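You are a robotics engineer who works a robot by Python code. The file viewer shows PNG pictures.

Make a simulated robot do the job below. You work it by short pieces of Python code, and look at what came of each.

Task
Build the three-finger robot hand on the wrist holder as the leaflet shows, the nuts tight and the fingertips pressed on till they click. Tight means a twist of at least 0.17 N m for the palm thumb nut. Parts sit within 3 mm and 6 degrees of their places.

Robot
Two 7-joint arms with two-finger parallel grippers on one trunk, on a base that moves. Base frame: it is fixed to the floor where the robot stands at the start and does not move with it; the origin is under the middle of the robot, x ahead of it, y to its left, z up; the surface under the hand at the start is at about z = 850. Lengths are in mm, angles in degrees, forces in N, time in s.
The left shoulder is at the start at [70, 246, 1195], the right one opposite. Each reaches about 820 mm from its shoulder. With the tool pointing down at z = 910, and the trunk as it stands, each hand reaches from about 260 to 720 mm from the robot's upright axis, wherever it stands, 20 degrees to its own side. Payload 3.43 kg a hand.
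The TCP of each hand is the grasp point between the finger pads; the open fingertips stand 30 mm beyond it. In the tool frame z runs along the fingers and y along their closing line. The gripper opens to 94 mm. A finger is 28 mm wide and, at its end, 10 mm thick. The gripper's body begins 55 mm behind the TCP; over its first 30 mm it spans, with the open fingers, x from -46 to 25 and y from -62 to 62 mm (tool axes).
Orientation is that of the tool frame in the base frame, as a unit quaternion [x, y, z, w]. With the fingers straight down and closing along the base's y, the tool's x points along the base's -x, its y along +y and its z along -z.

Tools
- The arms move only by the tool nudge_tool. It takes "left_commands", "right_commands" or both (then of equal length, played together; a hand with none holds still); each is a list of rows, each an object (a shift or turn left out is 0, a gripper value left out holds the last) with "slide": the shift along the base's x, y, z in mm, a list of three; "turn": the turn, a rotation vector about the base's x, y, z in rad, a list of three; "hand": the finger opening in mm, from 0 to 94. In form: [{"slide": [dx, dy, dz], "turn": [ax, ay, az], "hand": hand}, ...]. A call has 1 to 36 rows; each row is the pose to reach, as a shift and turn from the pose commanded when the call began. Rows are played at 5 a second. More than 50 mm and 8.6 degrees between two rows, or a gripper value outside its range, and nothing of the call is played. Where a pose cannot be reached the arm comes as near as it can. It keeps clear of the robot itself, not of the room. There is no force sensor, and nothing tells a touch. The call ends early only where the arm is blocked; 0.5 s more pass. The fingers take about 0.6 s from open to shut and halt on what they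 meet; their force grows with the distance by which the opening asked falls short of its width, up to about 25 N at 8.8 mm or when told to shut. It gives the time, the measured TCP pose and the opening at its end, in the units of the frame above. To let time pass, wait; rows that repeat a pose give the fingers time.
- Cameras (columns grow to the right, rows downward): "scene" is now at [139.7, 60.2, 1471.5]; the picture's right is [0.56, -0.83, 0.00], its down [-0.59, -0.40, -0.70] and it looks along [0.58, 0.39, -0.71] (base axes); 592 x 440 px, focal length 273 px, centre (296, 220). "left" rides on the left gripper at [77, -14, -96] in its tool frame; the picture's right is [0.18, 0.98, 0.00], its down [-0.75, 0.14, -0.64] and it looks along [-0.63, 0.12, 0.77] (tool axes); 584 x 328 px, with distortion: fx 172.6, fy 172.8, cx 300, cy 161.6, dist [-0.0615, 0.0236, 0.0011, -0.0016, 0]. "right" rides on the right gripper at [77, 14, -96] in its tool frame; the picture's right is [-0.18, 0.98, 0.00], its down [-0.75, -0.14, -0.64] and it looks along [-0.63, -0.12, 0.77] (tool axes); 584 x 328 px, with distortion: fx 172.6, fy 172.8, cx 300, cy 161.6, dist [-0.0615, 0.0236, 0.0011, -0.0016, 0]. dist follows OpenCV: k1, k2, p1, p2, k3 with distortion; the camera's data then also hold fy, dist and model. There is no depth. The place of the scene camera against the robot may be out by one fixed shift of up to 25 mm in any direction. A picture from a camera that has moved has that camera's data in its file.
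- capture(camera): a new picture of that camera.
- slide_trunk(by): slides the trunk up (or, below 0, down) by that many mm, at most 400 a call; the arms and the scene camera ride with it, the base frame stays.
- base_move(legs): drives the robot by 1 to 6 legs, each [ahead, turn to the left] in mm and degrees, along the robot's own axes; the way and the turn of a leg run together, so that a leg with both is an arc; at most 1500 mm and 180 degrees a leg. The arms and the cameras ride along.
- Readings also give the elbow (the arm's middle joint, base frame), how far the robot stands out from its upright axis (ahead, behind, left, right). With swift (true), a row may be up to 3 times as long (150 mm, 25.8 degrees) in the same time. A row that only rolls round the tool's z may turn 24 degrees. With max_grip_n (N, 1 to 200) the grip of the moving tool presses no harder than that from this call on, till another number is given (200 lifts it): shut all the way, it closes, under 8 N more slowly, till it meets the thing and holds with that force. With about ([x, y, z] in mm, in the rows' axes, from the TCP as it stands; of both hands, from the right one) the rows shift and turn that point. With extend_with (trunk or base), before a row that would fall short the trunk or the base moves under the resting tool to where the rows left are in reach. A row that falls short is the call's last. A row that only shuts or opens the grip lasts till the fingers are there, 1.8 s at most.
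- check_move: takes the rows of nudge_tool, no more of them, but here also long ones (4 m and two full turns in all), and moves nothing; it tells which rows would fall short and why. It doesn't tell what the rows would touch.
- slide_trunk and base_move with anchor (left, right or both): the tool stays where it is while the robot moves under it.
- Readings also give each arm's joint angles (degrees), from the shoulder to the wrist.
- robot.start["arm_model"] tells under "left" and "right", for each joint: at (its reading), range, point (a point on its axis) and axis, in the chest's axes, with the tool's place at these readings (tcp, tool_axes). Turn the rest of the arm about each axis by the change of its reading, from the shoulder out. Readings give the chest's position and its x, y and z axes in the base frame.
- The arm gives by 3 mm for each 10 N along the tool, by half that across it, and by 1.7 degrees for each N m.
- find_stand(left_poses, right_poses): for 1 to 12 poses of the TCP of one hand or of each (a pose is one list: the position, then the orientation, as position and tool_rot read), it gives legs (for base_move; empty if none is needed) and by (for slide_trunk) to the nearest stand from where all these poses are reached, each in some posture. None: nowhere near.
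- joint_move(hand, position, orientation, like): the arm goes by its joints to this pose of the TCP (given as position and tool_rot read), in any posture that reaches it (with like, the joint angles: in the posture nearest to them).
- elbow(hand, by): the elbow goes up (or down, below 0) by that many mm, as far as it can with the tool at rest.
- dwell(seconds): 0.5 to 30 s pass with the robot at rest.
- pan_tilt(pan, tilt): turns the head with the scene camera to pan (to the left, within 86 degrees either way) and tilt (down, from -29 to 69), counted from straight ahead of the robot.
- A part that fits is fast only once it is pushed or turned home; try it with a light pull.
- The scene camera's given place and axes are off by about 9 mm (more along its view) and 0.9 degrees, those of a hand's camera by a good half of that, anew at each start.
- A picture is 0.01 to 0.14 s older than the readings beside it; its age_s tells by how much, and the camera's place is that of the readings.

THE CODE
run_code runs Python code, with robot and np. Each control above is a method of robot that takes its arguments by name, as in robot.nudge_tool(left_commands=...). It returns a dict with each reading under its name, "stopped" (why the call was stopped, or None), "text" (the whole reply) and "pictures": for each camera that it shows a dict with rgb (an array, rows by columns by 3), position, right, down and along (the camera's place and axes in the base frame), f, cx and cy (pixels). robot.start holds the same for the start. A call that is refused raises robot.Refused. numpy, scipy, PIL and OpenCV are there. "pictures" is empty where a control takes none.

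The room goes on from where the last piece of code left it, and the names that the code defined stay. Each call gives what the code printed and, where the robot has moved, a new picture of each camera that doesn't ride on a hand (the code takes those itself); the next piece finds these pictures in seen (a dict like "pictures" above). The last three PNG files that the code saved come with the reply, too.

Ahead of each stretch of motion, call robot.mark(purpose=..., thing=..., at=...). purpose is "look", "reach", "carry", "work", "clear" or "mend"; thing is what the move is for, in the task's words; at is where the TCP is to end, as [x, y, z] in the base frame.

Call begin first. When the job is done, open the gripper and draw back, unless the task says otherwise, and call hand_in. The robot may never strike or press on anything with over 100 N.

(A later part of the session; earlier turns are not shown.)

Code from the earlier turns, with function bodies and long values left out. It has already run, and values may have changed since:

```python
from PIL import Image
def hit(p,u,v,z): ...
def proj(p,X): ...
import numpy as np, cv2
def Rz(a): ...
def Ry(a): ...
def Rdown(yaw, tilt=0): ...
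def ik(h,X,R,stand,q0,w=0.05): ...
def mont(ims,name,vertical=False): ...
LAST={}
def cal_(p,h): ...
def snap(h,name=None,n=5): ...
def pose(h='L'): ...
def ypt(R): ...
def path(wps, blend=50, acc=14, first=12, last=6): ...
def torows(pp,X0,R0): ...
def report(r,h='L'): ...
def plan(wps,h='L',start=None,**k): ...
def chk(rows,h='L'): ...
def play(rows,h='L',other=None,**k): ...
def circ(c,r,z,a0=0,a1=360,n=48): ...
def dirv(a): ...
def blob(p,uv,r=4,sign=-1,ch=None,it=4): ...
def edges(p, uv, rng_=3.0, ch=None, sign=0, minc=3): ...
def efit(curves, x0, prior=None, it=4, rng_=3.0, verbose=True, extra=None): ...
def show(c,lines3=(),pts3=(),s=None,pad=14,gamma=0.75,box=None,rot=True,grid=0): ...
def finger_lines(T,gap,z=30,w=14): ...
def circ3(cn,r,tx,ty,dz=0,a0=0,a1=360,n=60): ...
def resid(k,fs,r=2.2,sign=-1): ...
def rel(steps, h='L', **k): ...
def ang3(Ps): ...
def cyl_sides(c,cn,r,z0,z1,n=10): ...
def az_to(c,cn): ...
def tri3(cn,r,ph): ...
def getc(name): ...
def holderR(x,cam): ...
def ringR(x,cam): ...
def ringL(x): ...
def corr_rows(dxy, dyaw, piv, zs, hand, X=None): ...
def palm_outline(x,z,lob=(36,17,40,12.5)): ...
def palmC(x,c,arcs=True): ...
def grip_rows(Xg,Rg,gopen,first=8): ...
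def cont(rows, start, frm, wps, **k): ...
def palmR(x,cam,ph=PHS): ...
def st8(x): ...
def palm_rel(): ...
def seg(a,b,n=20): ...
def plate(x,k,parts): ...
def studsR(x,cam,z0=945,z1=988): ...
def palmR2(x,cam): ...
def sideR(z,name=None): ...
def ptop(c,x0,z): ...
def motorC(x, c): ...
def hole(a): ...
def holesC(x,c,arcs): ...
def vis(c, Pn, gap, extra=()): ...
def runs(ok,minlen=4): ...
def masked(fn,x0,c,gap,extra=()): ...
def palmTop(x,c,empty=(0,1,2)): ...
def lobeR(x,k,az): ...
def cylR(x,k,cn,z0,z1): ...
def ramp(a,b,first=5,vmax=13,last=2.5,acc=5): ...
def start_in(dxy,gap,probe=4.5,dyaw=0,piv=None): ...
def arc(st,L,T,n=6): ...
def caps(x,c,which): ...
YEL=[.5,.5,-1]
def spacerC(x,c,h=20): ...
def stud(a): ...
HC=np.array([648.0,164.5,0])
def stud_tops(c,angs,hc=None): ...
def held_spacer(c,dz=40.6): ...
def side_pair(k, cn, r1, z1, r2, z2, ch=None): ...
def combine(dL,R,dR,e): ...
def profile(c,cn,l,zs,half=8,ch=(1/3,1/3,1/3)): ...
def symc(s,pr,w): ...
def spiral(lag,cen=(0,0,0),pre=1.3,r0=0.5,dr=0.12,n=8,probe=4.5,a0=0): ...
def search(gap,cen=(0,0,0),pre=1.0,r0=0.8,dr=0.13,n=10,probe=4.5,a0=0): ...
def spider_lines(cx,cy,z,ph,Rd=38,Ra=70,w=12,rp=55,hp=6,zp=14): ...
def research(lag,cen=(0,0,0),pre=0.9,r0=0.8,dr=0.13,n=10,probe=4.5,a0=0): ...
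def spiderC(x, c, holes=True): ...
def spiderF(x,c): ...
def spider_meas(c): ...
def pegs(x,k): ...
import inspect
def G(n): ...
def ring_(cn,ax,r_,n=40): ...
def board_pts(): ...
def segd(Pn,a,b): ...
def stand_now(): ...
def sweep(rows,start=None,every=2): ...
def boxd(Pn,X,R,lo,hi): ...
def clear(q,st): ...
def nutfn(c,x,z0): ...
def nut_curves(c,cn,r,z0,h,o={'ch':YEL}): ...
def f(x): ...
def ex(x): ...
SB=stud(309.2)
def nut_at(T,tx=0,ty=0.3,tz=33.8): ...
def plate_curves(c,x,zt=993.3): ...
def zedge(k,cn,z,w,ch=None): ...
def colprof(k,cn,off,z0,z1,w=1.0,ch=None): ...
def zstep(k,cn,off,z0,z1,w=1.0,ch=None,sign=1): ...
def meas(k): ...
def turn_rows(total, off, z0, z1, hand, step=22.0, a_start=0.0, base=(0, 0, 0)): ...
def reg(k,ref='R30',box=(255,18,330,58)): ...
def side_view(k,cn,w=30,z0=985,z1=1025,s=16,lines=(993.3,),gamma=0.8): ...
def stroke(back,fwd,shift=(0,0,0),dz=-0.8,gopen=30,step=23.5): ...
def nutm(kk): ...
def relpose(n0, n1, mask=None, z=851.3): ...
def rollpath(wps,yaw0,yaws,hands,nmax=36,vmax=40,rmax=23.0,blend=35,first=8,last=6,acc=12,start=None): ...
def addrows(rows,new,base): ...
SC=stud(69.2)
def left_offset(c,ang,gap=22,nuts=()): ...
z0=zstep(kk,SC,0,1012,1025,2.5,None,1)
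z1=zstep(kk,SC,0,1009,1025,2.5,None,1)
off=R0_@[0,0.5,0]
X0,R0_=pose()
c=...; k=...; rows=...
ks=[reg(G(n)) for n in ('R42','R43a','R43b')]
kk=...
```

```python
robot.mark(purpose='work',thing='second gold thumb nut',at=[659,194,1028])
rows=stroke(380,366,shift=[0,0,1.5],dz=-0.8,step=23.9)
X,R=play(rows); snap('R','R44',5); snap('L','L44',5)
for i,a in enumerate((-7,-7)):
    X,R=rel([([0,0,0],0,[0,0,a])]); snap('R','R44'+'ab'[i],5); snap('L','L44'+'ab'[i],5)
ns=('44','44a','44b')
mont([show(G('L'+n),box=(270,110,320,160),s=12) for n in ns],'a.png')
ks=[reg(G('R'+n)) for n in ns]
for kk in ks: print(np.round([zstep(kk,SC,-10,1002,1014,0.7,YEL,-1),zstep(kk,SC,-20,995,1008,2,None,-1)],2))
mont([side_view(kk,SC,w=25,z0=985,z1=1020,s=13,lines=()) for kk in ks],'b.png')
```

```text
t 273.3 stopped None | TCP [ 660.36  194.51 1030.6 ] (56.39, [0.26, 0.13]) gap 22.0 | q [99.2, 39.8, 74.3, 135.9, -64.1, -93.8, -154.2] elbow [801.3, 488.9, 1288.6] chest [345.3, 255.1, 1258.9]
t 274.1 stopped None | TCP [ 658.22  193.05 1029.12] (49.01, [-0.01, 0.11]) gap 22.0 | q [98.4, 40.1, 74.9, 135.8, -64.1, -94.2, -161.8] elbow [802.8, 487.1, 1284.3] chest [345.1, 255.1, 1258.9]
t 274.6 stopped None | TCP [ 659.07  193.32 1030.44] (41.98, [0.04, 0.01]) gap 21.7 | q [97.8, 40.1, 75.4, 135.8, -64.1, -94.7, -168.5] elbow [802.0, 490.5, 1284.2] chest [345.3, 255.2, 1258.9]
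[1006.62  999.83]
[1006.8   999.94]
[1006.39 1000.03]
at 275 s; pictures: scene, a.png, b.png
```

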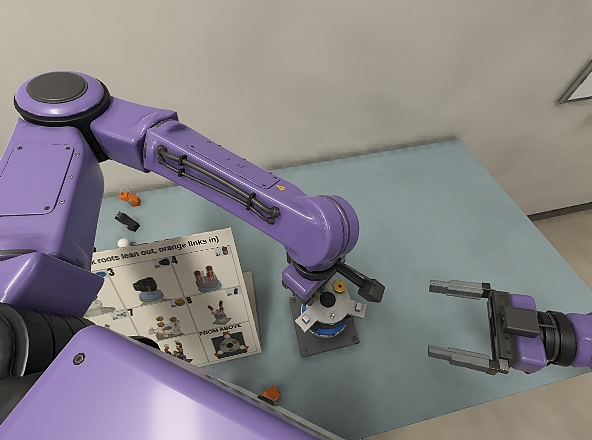

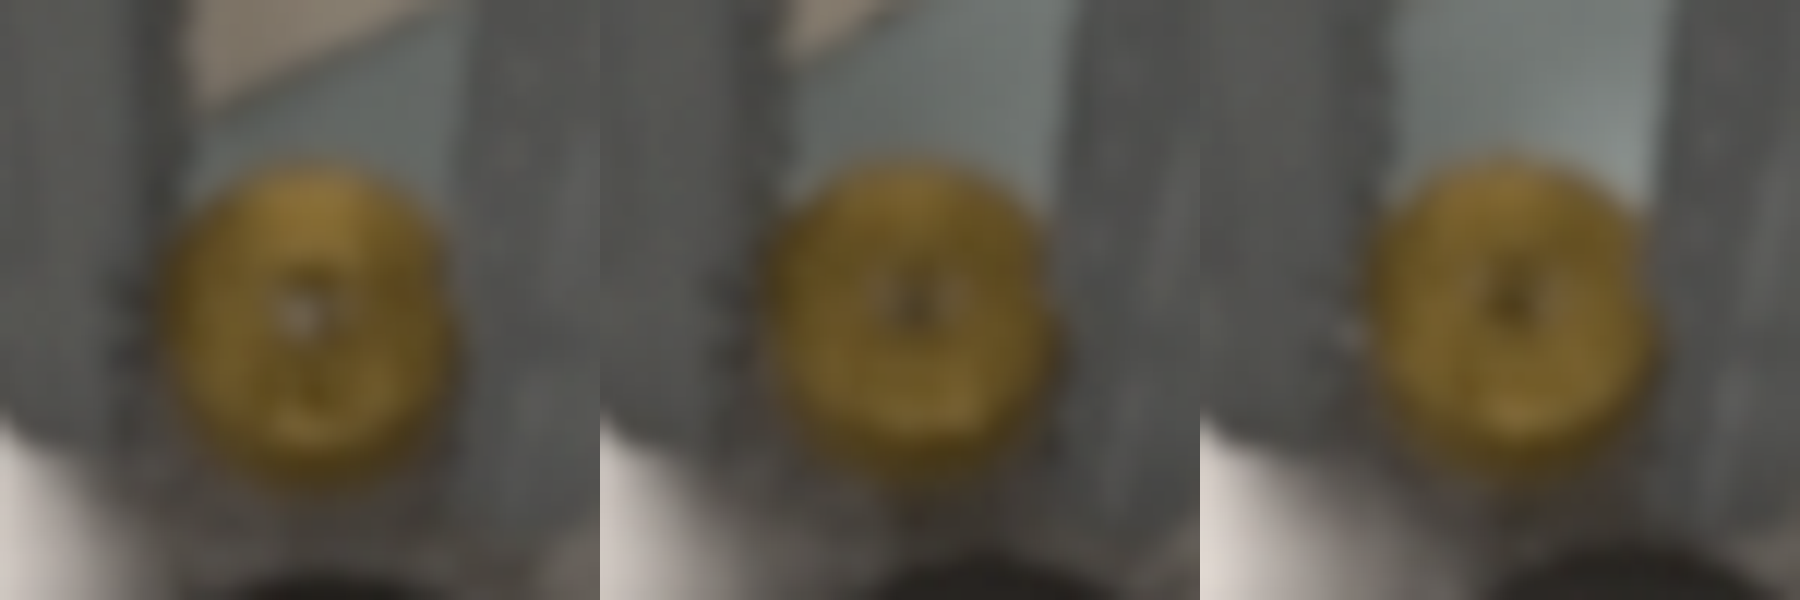

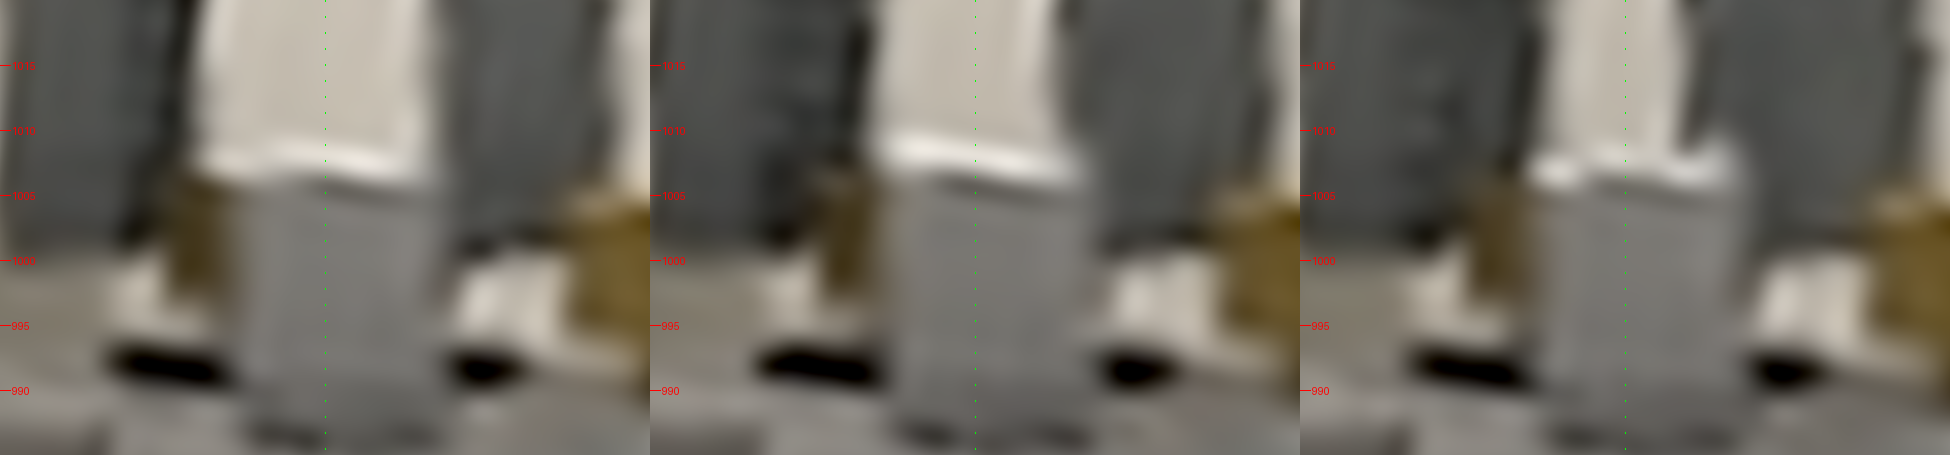

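```python
robot.mark(purpose='work',thing='second gold thumb nut',at=[659,194,1028])
rows=stroke(210,180,shift=[0,0,-0.5],dz=-0.4,step=23.9)
X,R=play(rows); snap('R','R45',5); snap('L','L45',5)
for i,a in enumerate((-8,-8,-8)):
    X,R=rel([([0,0,0],0,[0,0,a])]); snap('R','R45'+'abc'[i],5); snap('L','L45'+'abc'[i],5)
print('commanded 71.9 63.9 55.9 47.9')
ns=('45','45a','45b','45c')
mont([show(G('L'+n),box=(270,110,320,160),s=9) for n in ns],'a.png')
ks=[reg(G('R'+n)) for n in ('44','44b','45','45c')]
for kk in ks: print(kk['sh'].round(2),np.round([zstep(kk,SC,-10,1002,1014,0.7,YEL,-1),zstep(kk,SC,-10,1002,1014,0.7,None,1),zstep(kk,SC,-10,994,1000,0.7,None,-1),zstep(kk,SB,-2,1002,1018,5,None,1),zstep(kk,SC,-20,995,1008,2,None,-1)],2))
mont([side_view(kk,SC,w=19,z0=985,z1=1020,s=13,lines=()) for kk in ks],'b.png')
```

```text
t 280.3 stopped None | TCP [ 657.63  193.39 1028.27] (71.85, [0.25, 0.38]) gap 21.7 | q [100.7, 39.2, 72.6, 135.8, -64.3, -92.1, -139.5] elbow [802.1, 485.4, 1295.2] chest [344.1, 255.0, 1259.9]
t 280.9 stopped None | TCP [ 658.7   193.18 1027.41] (64.53, [0.35, 0.22]) gap 21.7 | q [100.1, 39.3, 73.1, 135.8, -64.5, -92.6, -146.4] elbow [801.3, 486.7, 1292.7] chest [344.1, 255.1, 1259.9]
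t 281.6 stopped None | TCP [ 658.24  192.99 1027.1 ] (56.42, [-0.15, 0.22]) gap 22.1 | q [99.3, 39.7, 73.7, 135.6, -64.3, -93.0, -154.8] elbow [802.9, 487.4, 1290.8] chest [343.6, 255.1, 1259.8]
t 282.2 stopped None | TCP [ 659.79  193.88 1027.9 ] (48.12, [-0.06, 0.2]) gap 22.3 | q [97.6, 40.0, 75.3, 135.6, -64.3, -94.8, -162.4] elbow [803.2, 490.3, 1283.6] chest [345.4, 255.1, 1259.0]
commanded 71.9 63.9 55.9 47.9
[-0.2  0. ] [1006.62 1006.61  996.88 1005.77  999.83]
[-0.15  0.11] [1006.39 1008.58  996.63 1005.58 1000.03]
[-0.    0.21] [1012.31 1006.4   996.63 1005.44  998.24]
[-0.23 -0.01] [1006.8  1008.43  996.83 1005.7   998.57]
at 282 s; pictures: scene, a.png, b.png
```

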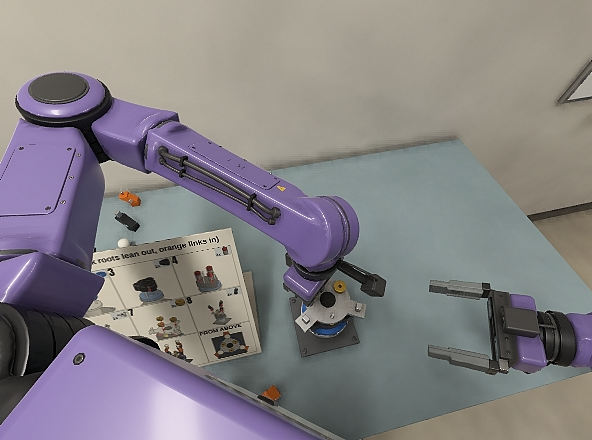

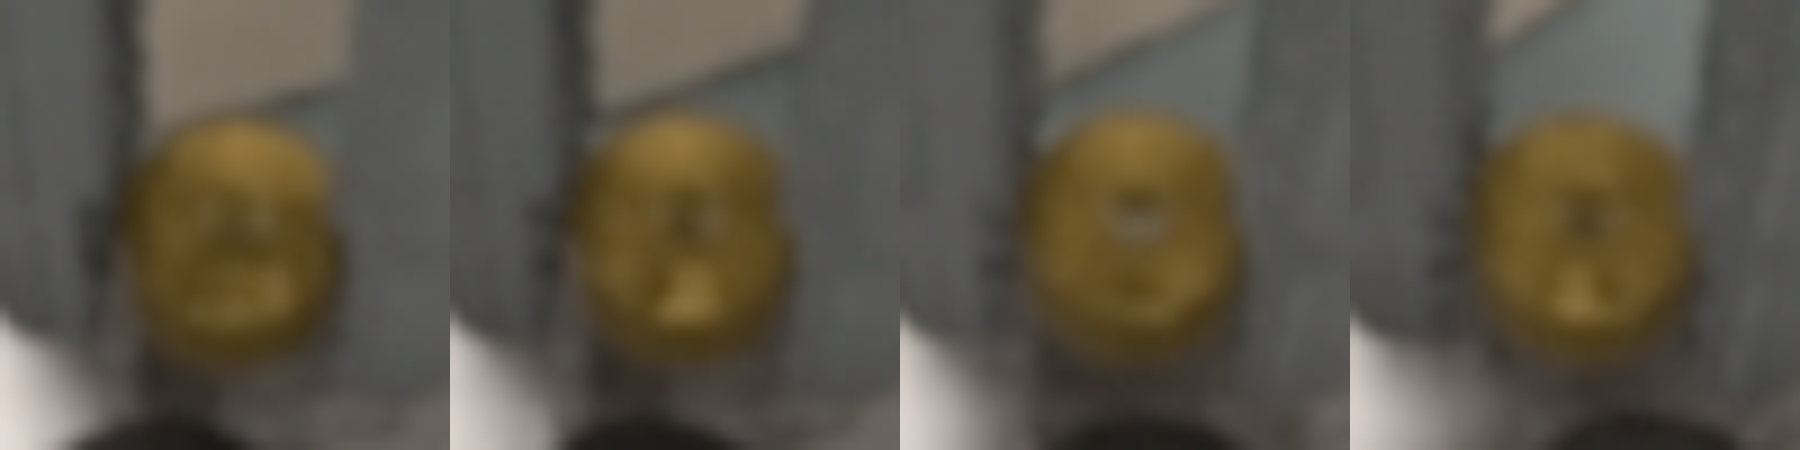

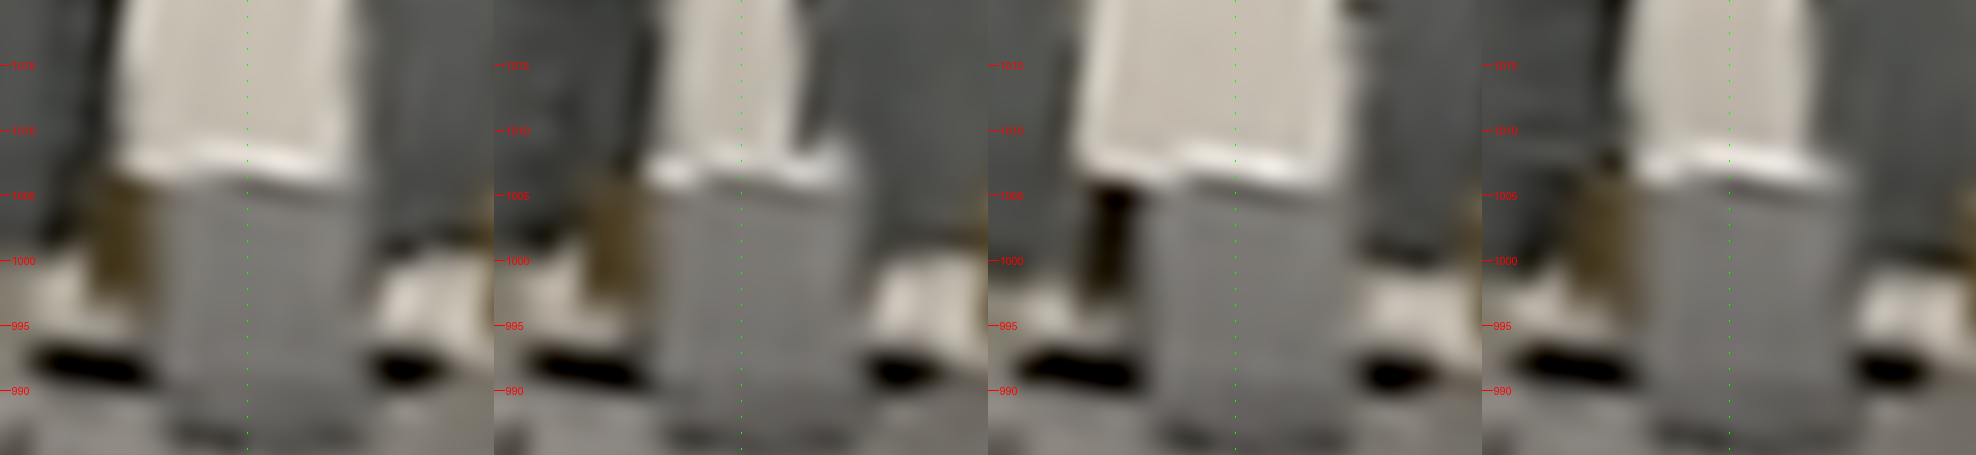

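```python
S2=(200,263,19,1260); SA=stud(189.2)
q=np.array(LAST['r']['left_joint angles']); print(LAST['r']['robot x, y, heading'], pose('R')[0], pose()[0])
for nm,Xq in (('A',np.r_[SA[:2],1030]),('n1',np.array([492,490,886.])),('b1',np.array([510,354,910.]))):
  for yaw,q0 in ((40,[110,10,40,70,-50,-60,150]),(0,[110,10,40,70,-50,-60,120]),(-150,[100,20,50,70,-60,-80,0]),(-290,[80,20,70,70,-60,-90,-140])):
    qq,e_=ik('left',Xq,Rdown(yaw),S2,np.array(q0,float)); print(nm,yaw,qq.round(0),round(e_,1),clear(qq,S2))
```

```text
[344.1, 253.4, -25.8] [ 583.52532168  -14.1180582  1051.82197316] [ 659.78506688  193.8820967  1027.89638937]
A 40 [  83.  -21.   89.   68.  -64. -106.  144.] 10.5 {'fore': 154, 'wrist': 154, 'body': 118, 'cam': 234, 'ez': 1227}
A 0 [  83.  -21.   89.   68.  -64. -106.  104.] 10.5 {'fore': 154, 'wrist': 154, 'body': 102, 'cam': 214, 'ez': 1227}
A -150 [  82.  -21.   90.   68.  -64. -106.  -46.] 10.5 {'fore': 154, 'wrist': 154, 'body': 128, 'cam': 91, 'ez': 1226}
A -290 [  64.  -21.  105.   74.  -75. -131. -170.] 28.2 {'fore': 158, 'wrist': 162, 'body': 126, 'cam': 232, 'ez': 1153}
n1 40 [109.  22.  36. 122. -86. -48. 128.] 0.1 {'fore': 123, 'wrist': 93, 'body': 39, 'cam': 145, 'ez': 1329}
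n1 0 [109.  23.  36. 122. -86. -49.  88.] 0.1 {'fore': 123, 'wrist': 93, 'body': 53, 'cam': 162, 'ez': 1328}
n1 -150 [ 96.  35.  50. 122. -88. -66. -61.] 0.1 {'fore': 123, 'wrist': 93, 'body': 61, 'cam': 36, 'ez': 1269}
n1 -290 [  21.   27.  128.  120.  -74. -162. -170.] 47.1 {'fore': 124, 'wrist': 99, 'body': 46, 'cam': 114, 'ez': 1016}
b1 40 [108.   1.  49. 113. -72. -54. 139.] 0.1 {'fore': 138, 'wrist': 107, 'body': 53, 'cam': 159, 'ez': 1330}
b1 0 [107.   2.  50. 113. -73. -55.  99.] 0.0 {'fore': 138, 'wrist': 107, 'body': 67, 'cam': 176, 'ez': 1326}
b1 -150 [ 92.  12.  61. 113. -79. -74. -46.] 0.1 {'fore': 138, 'wrist': 107, 'body': 75, 'cam': 50, 'ez': 1257}
b1 -290 [  20.    7.  122.  112.  -85. -162. -170.] 13.2 {'fore': 139, 'wrist': 110, 'body': 52, 'cam': 131, 'ez': 992}
at 282 s; pictures: none, as the robot has not moved
```

```python
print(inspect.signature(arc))
def arc_end(st,d,t):
    x,y,h=st[:3]; n=50
    for i in range(n): h+=t/n/2; x+=d/n*np.cos(np.radians(h)); y+=d/n*np.sin(np.radians(h)); h+=t/n/2
    return (round(x),round(y),round(h,1),1260)
st1=stand_now(); P129=HC+56*dirv(129.2)
XR,RR=pose('R'); qR=np.array(LAST['r']['right_joint angles'])
for d,t in ((-190,20),(-220,15),(-200,10),(-240,10)):
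    S=arc_end(st1,d,t); print('leg',d,t,S,'right',ik('right',XR,RR,S,qR)[0].round(0),round(ik('right',XR,RR,S,qR)[1],1))
    for nm,Xq,yaw in (('A',np.r_[SA[:2],1030],20),('A',np.r_[SA[:2],1030],-300),('n1',[492,490,886.],-100),('b1',[510,354,900.],0),('tip1',[440,662,890.],0),('top',np.r_[P129[:2],1200],0)):
        q0=[110,20,45,100,-60,-60,yaw+115]
        qq,e_=ik('left',np.array(Xq),Rdown(yaw),S,np.clip(np.array(q0,float),-165,165)); print('  ',nm,yaw,qq.round(0),round(e_,1),clear(qq,S))
```

```text
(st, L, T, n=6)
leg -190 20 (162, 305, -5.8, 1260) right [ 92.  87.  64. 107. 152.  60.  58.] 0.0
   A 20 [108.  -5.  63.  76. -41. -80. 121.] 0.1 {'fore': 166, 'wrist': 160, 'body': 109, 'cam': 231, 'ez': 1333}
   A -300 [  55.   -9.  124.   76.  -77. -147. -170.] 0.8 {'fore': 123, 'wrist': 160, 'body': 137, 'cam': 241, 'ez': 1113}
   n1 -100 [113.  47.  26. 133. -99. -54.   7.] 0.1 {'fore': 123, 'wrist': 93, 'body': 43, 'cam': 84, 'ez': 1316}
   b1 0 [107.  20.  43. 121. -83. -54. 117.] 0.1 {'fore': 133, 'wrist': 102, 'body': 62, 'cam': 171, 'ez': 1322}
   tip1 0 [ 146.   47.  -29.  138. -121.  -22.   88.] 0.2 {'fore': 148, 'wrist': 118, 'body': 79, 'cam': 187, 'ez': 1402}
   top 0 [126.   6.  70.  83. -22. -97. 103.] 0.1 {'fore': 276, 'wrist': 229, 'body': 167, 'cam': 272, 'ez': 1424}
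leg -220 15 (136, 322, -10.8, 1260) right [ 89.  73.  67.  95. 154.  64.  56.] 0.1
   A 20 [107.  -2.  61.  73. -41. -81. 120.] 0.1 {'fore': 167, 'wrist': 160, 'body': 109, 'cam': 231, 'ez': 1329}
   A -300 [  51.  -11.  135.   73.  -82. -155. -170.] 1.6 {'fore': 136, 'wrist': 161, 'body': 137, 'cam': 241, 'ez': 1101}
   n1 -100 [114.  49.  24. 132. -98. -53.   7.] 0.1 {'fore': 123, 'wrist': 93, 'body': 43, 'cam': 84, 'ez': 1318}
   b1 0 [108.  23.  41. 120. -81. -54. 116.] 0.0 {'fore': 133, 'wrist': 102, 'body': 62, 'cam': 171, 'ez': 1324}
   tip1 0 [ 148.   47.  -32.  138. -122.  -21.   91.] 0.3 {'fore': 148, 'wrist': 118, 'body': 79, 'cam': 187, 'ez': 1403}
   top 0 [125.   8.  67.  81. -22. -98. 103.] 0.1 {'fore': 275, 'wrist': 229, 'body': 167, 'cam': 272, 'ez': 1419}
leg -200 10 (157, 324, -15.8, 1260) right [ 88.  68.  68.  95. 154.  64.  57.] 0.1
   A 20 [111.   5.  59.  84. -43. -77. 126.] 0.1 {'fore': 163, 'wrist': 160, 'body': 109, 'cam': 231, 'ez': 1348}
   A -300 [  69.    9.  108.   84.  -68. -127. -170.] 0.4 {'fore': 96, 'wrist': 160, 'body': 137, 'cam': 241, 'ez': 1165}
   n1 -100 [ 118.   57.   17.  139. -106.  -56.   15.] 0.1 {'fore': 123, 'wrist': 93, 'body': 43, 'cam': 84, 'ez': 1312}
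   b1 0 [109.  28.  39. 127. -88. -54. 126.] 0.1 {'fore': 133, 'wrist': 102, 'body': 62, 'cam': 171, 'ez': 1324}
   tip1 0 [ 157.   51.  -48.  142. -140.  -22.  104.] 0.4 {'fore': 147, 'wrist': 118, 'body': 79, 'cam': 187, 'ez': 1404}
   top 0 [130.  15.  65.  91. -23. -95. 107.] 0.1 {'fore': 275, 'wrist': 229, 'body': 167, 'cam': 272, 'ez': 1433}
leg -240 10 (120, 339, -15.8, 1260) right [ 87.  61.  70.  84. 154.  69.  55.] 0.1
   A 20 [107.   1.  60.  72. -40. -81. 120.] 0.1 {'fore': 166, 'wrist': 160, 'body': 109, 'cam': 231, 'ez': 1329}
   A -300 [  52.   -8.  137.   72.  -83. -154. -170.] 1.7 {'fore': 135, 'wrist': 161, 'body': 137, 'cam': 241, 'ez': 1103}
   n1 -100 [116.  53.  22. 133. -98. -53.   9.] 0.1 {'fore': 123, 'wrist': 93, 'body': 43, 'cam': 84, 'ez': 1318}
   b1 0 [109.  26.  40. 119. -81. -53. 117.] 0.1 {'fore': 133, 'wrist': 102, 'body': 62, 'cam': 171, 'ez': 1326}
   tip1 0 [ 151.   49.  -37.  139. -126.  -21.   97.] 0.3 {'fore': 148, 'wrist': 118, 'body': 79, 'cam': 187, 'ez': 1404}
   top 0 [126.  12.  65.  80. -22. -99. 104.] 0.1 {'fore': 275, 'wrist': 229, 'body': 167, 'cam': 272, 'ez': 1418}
at 282 s; pictures: none, as the robot has not moved
```

```python
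X0,R0_=pose(); y0=ypt(R0_)[0]
rows=[dict(slide=[0,0,0],hand=32)]+rollpath([X0,X0+[0,0,30],X0+[-14,4,46]],y0,[y0,y0+25,y0+50],[32,34,40],rmax=8.4,blend=12)
robot.mark(purpose='clear',thing='second gold thumb nut',at=(X0+[-14,4,46]).round(0).tolist())
X,R=play(rows)
c=snap('L','L46',3); k=snap('R','R46',7)
S2n=arc_end(stand_now(),-190,20)
def foot(S): 
    pts=np.array([[280,280],[-280,280],[-280,-280],[280,-280],[280,280]],float); W_=(Rz(S[2])[:2,:2]@pts.T).T+S[:2]
    return np.vstack([seg(np.r_[W_[i],0],np.r_[W_[i+1],0],30) for i in range(4)])
F=foot(S2n); F=F[(F-c['position'])@c['along']>0.45*np.linalg.norm(F-c['position'],axis=1)]
show(c,pts3=F,box=(0,0,584,328),s=3).save('a.png')
side_view(reg(k),HC,w=75,z0=975,z1=1030,s=12,lines=()).save('b.png')
```

```text
t 284.7 stopped None | TCP [ 644.05  197.65 1073.72] (97.54, [-0.11, 0.06]) gap 40.2 | q [112.2, 38.8, 72.7, 138.5, -54.1, -89.7, -114.3] elbow [791.3, 484.7, 1341.8] chest [345.8, 255.1, 1260.8]
at 285 s; pictures: scene, a.png, b.png
```

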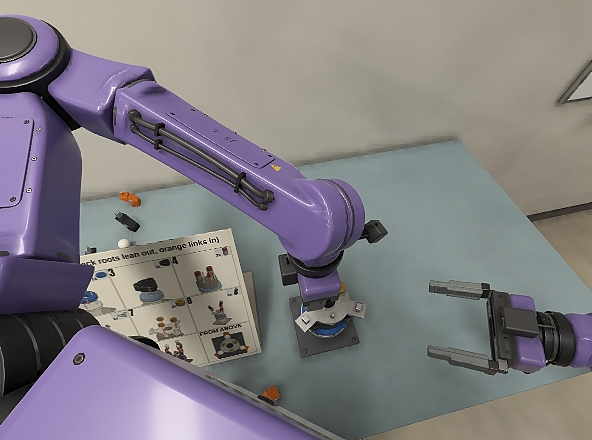

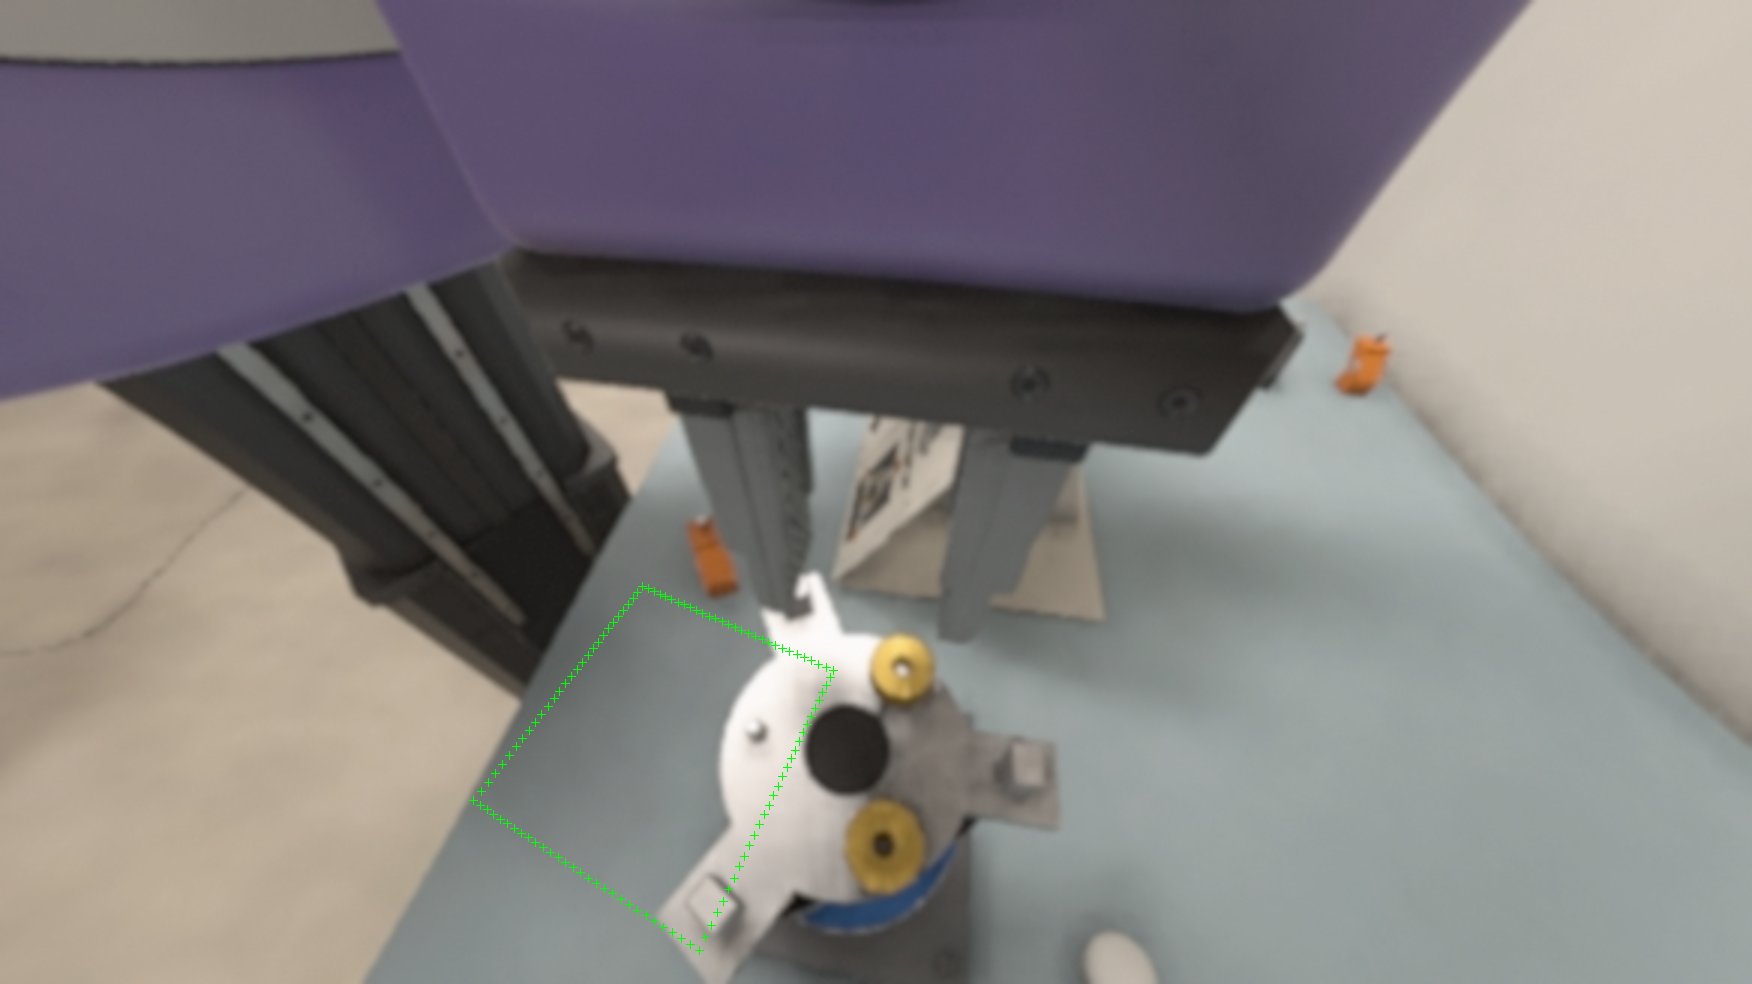

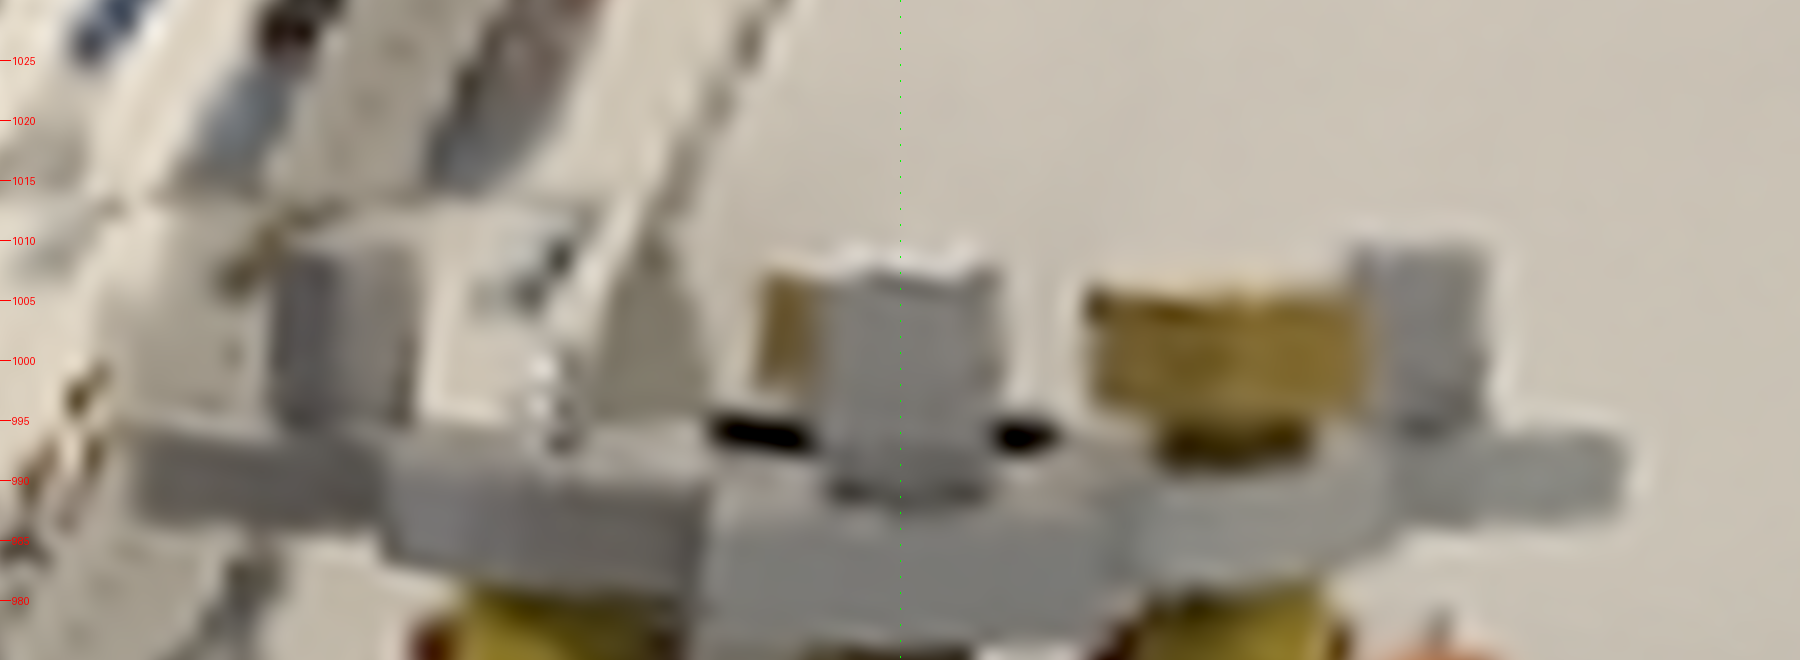

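```python
robot.mark(purpose='reach',thing='third gold thumb nut',at=[465,362,1074])
r=robot.base_move(legs=[[-190,20]],anchor='right'); LAST['r']=r; report(r); print(r['robot x, y, heading'], r['right_position'], r['right_elbow'])
c=snap('L','L47',3); k=snap('R','R47',3); s_=snap('S','S10',3)
Image.fromarray(s_['rgb']).resize((1480,1100),Image.BICUBIC).save('a.png')
show(c,box=(0,0,584,328),s=3).save('b.png')
```

```text
t 289.6 stopped None | TCP [ 462.57  355.48 1073.26] (117.51, [-0.12, -0.04]) gap 40.2 | q [111.6, 38.8, 73.1, 138.4, -54.1, -90.2, -114.0] elbow [501.3, 682.4, 1340.3] chest [161.2, 307.5, 1260.9]
[160.5, 308.3, -6.1] [582.1, -13.2, 1052.7] [218.9, -237.7, 1249.3]
at 290 s; pictures: scene, a.png, b.png
```

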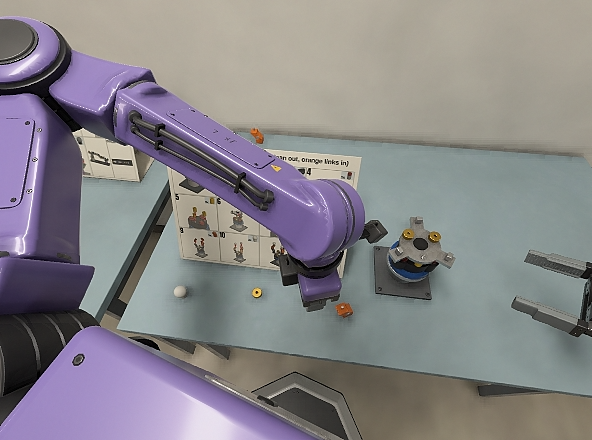

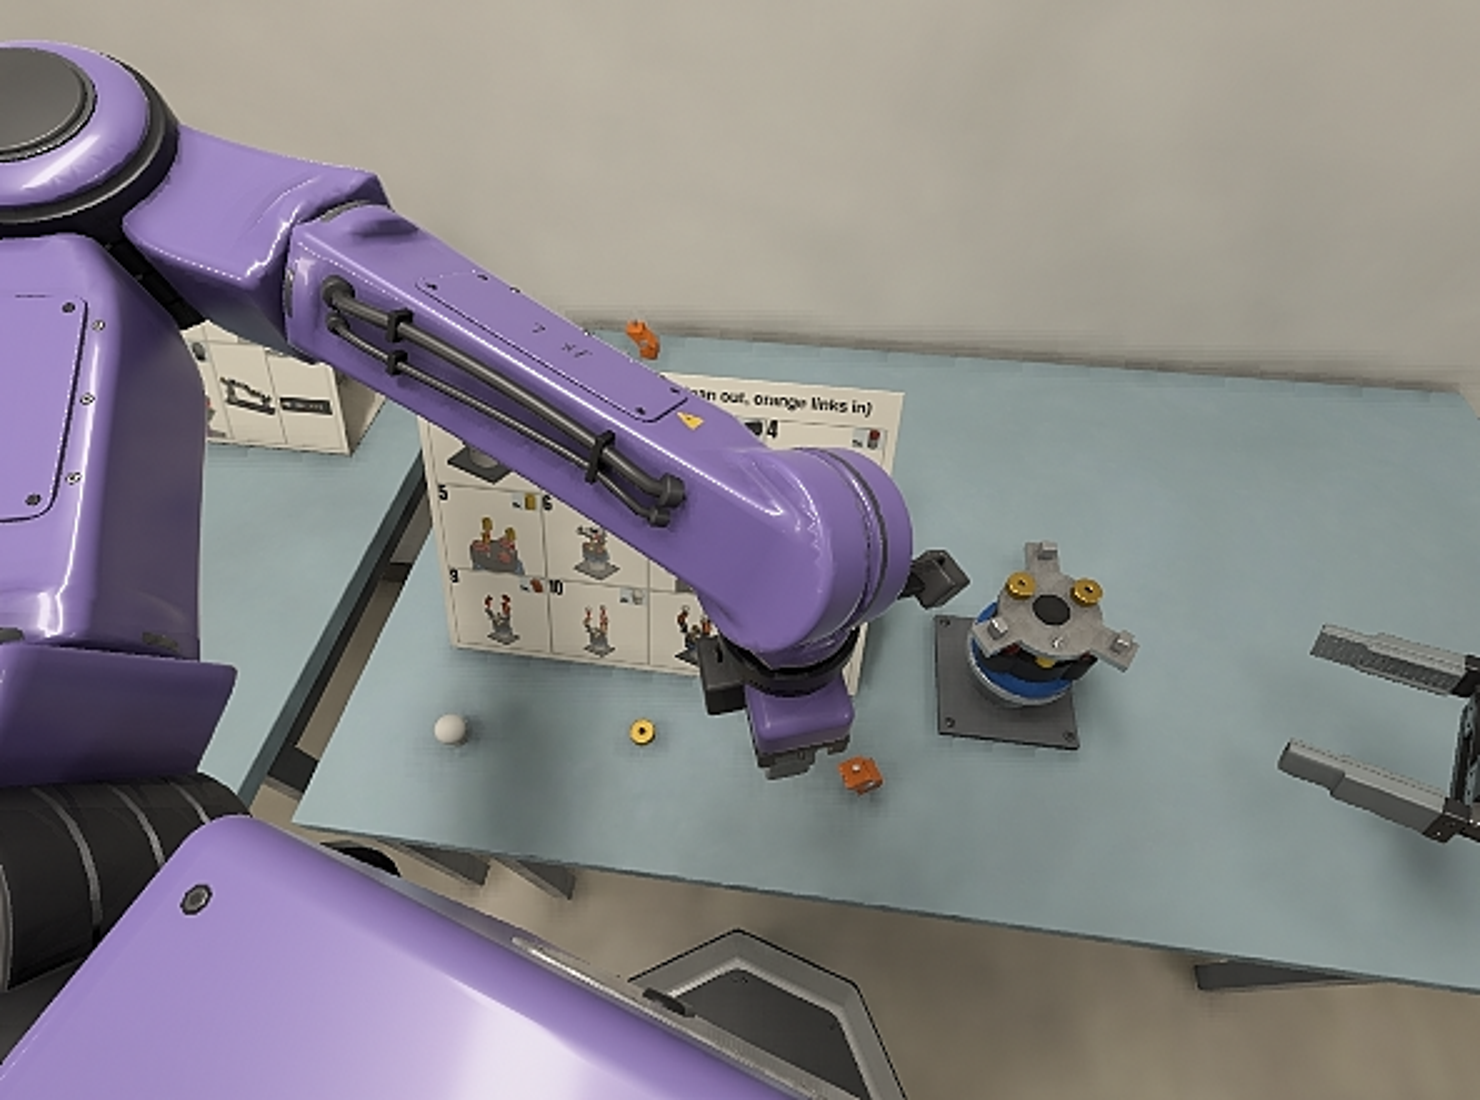

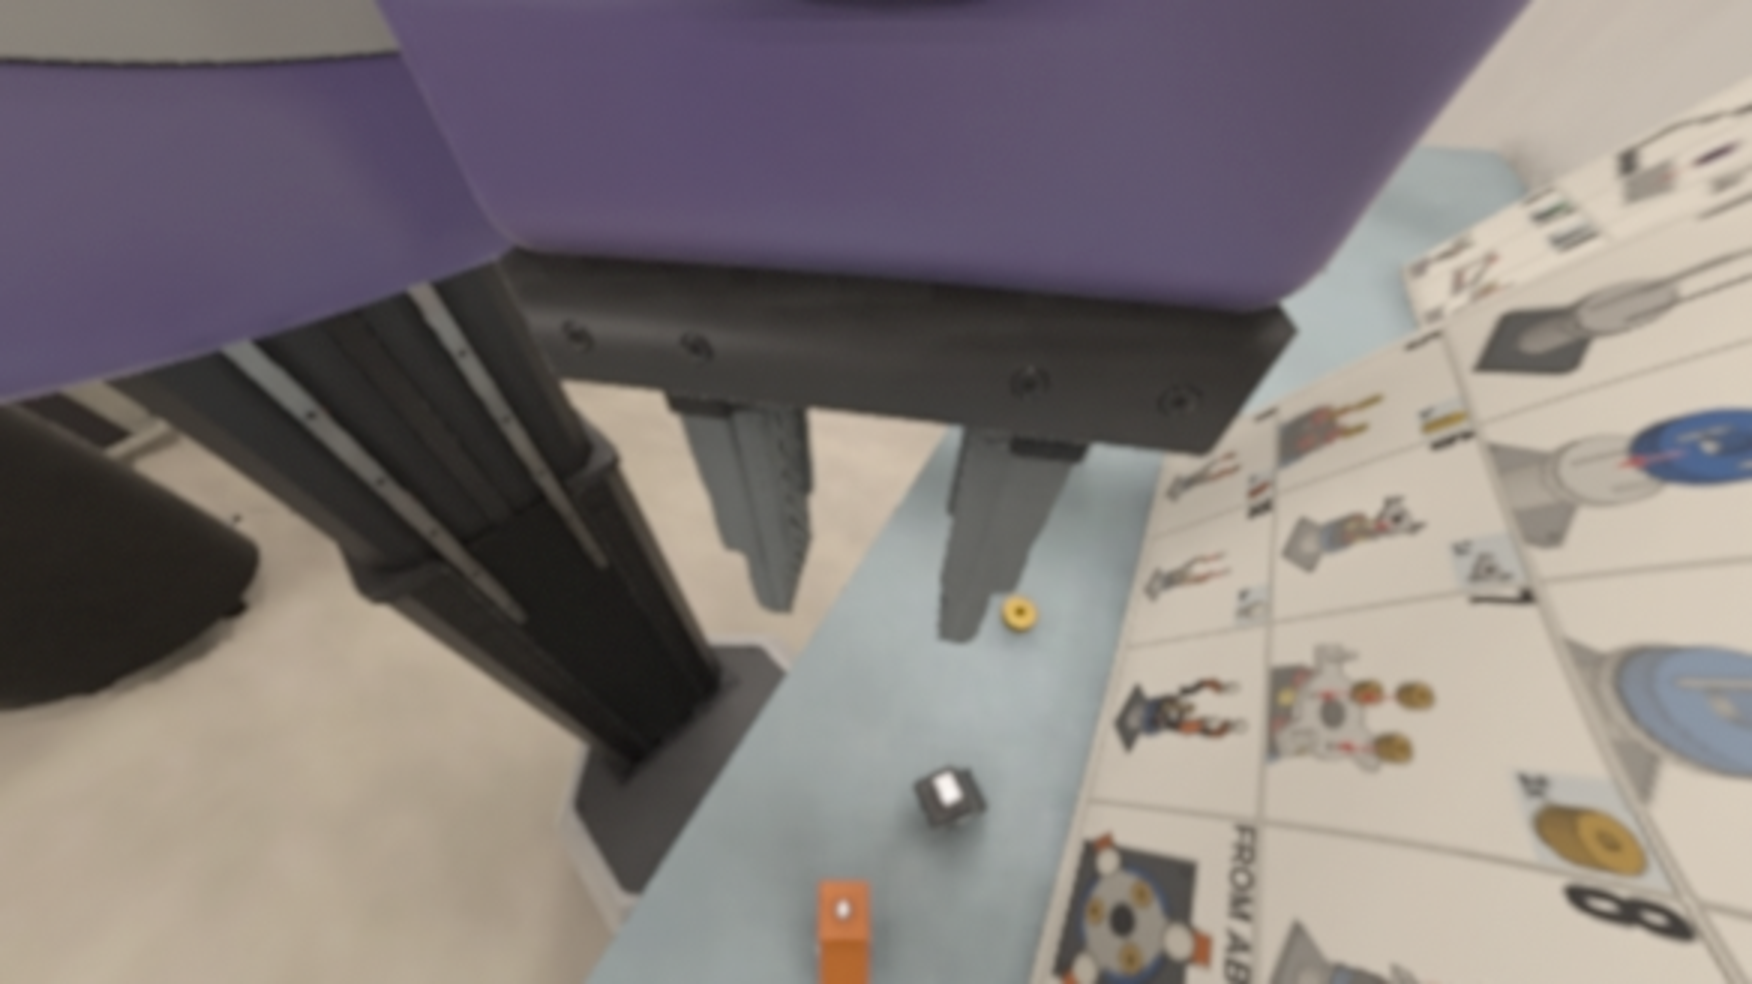

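```python
c=G('L47'); uv=blob(c,proj(c,[[492.5,490.6,865.3]])[0],r=2.5); N1=hit(c,*uv,865.3); print(N1)
X0,R0_=pose(); y0=ypt(R0_)[0]-360; yp=-112.
rows=rollpath([X0,[484,465,1010],np.r_[N1[:2],955],np.r_[N1[:2],919]],y0,[y0,y0+75,yp-20,yp],[40]*4,rmax=8.4)
print(len(rows)); sweep(rows,every=2)
robot.mark(purpose='reach',thing='third gold thumb nut',at=[*N1[:2].round(0),919])
X,R=play(rows)
c=snap('L','L48',3)
uv=blob(c,proj(c,[N1])[0],r=3); Nn=hit(c,*uv,865.3); print(uv,Nn,(Nn-X)@R)
show(c,[circ(Nn,11,865.3)]+finger_lines(c['T'],40),box=(100,0,484,240),s=4).save('a.png')
```

```text
[492.89568463 488.49340909 865.3       ]
16
0 [ 465.  366. 1067.] 40 [ 112.   41.   71.  139.  -56.  -89. -108.] 0.0 {'fore': 230, 'wrist': 222, 'body': 172, 'cam': 183, 'ez': 1341}
2 [ 469.  391. 1053.] 40 [113.  46.  66. 142. -60. -87. -96.] 0.0 {'fore': 226, 'wrist': 208, 'body': 161, 'cam': 154, 'ez': 1336}
4 [ 474.  415. 1039.] 40 [113.  51.  62. 142. -63. -87. -83.] 4.6 {'fore': 217, 'wrist': 190, 'body': 152, 'cam': 127, 'ez': 1328}
6 [ 479.  439. 1025.] 40 [112.  56.  59. 142. -66. -87. -71.] 8.4 {'fore': 201, 'wrist': 172, 'body': 147, 'cam': 105, 'ez': 1314}
8 [ 484.  462. 1009.] 40 [109.  62.  57. 142. -70. -88. -59.] 9.2 {'fore': 185, 'wrist': 156, 'body': 140, 'cam': 91, 'ez': 1297}
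10 [488. 475. 986.] 40 [106.  66.  55. 142. -77. -86. -45.] 4.5 {'fore': 173, 'wrist': 144, 'body': 113, 'cam': 85, 'ez': 1283}
12 [492. 486. 960.] 40 [103.  68.  52. 141. -84. -83. -30.] 0.0 {'fore': 161, 'wrist': 131, 'body': 89, 'cam': 84, 'ez': 1272}
14 [493. 488. 931.] 40 [ 98.  66.  51. 138. -90. -79. -15.] 0.0 {'fore': 145, 'wrist': 115, 'body': 67, 'cam': 85, 'ez': 1263}
15 [493. 488. 919.] 40 [ 97.  65.  50. 137. -92. -77.  -8.] 0.0 {'fore': 140, 'wrist': 109, 'body': 60, 'cam': 86, 'ez': 1259}
t 291.4 stopped None | TCP [ 478.35  430.6  1029.69] (169.46, [-0.43, -0.32]) gap 40.2 | q [115.4, 55.6, 57.2, 143.9, -65.5, -85.1, -75.8] elbow [451.8, 750.0, 1323.7] chest [162.5, 306.4, 1259.6]
time_s: 291.4
left_position: [480.2, 432.9, 1030.2]
left_tool_rot: [0.996, -0.093, -0.004, 0.004]
left_finger_gap: 40.2
left_joint angles: [115.4, 55.6, 57.2, 143.9, -65.5, -85.1, -75.8]
left_elbow: [451.8, 750.0, 1323.7]
left hand out of reach, approached as far as the arm can: row 7 (row 7: joint 4 at its end (1 is at the shoulder); short by 10.0 mm and 6.0 degrees)
right_position: [582.1, -12.8, 1052.7]
right_tool_rot: [-0.464, 0.662, 0.338, 0.482]
right_finger_gap: 94.2
right_joint angles: [92.6, 86.8, 62.7, 106.5, 152.2, 60.1, 57.5]
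right_elbow: [220.6, -235.2, 1248.0]
left joints allow a turn about the tool's z of: [100.0, -360.0]
trunk travel left (down, up): [-841.0, -1.0]
robot x, y, heading: [160.5, 308.3, -6.2]
stands out: [515.0, 272.0, 545.0, 595.0]
chest position: [162.5, 306.4, 1259.6]
chest axes: [[0.9946, -0.1037, 0.0], [0.1037, 0.9946, -0.0004], [0.0001, 0.0004, 1.0]]
head pan, tilt: [22.0, 54.9]
(254.09348545243245, 75.8427847929575) [491.42431994 489.17998799 865.3       ] [  3.17473972 -61.1016078  163.96018953]
at 291 s; pictures: scene, a.png
```

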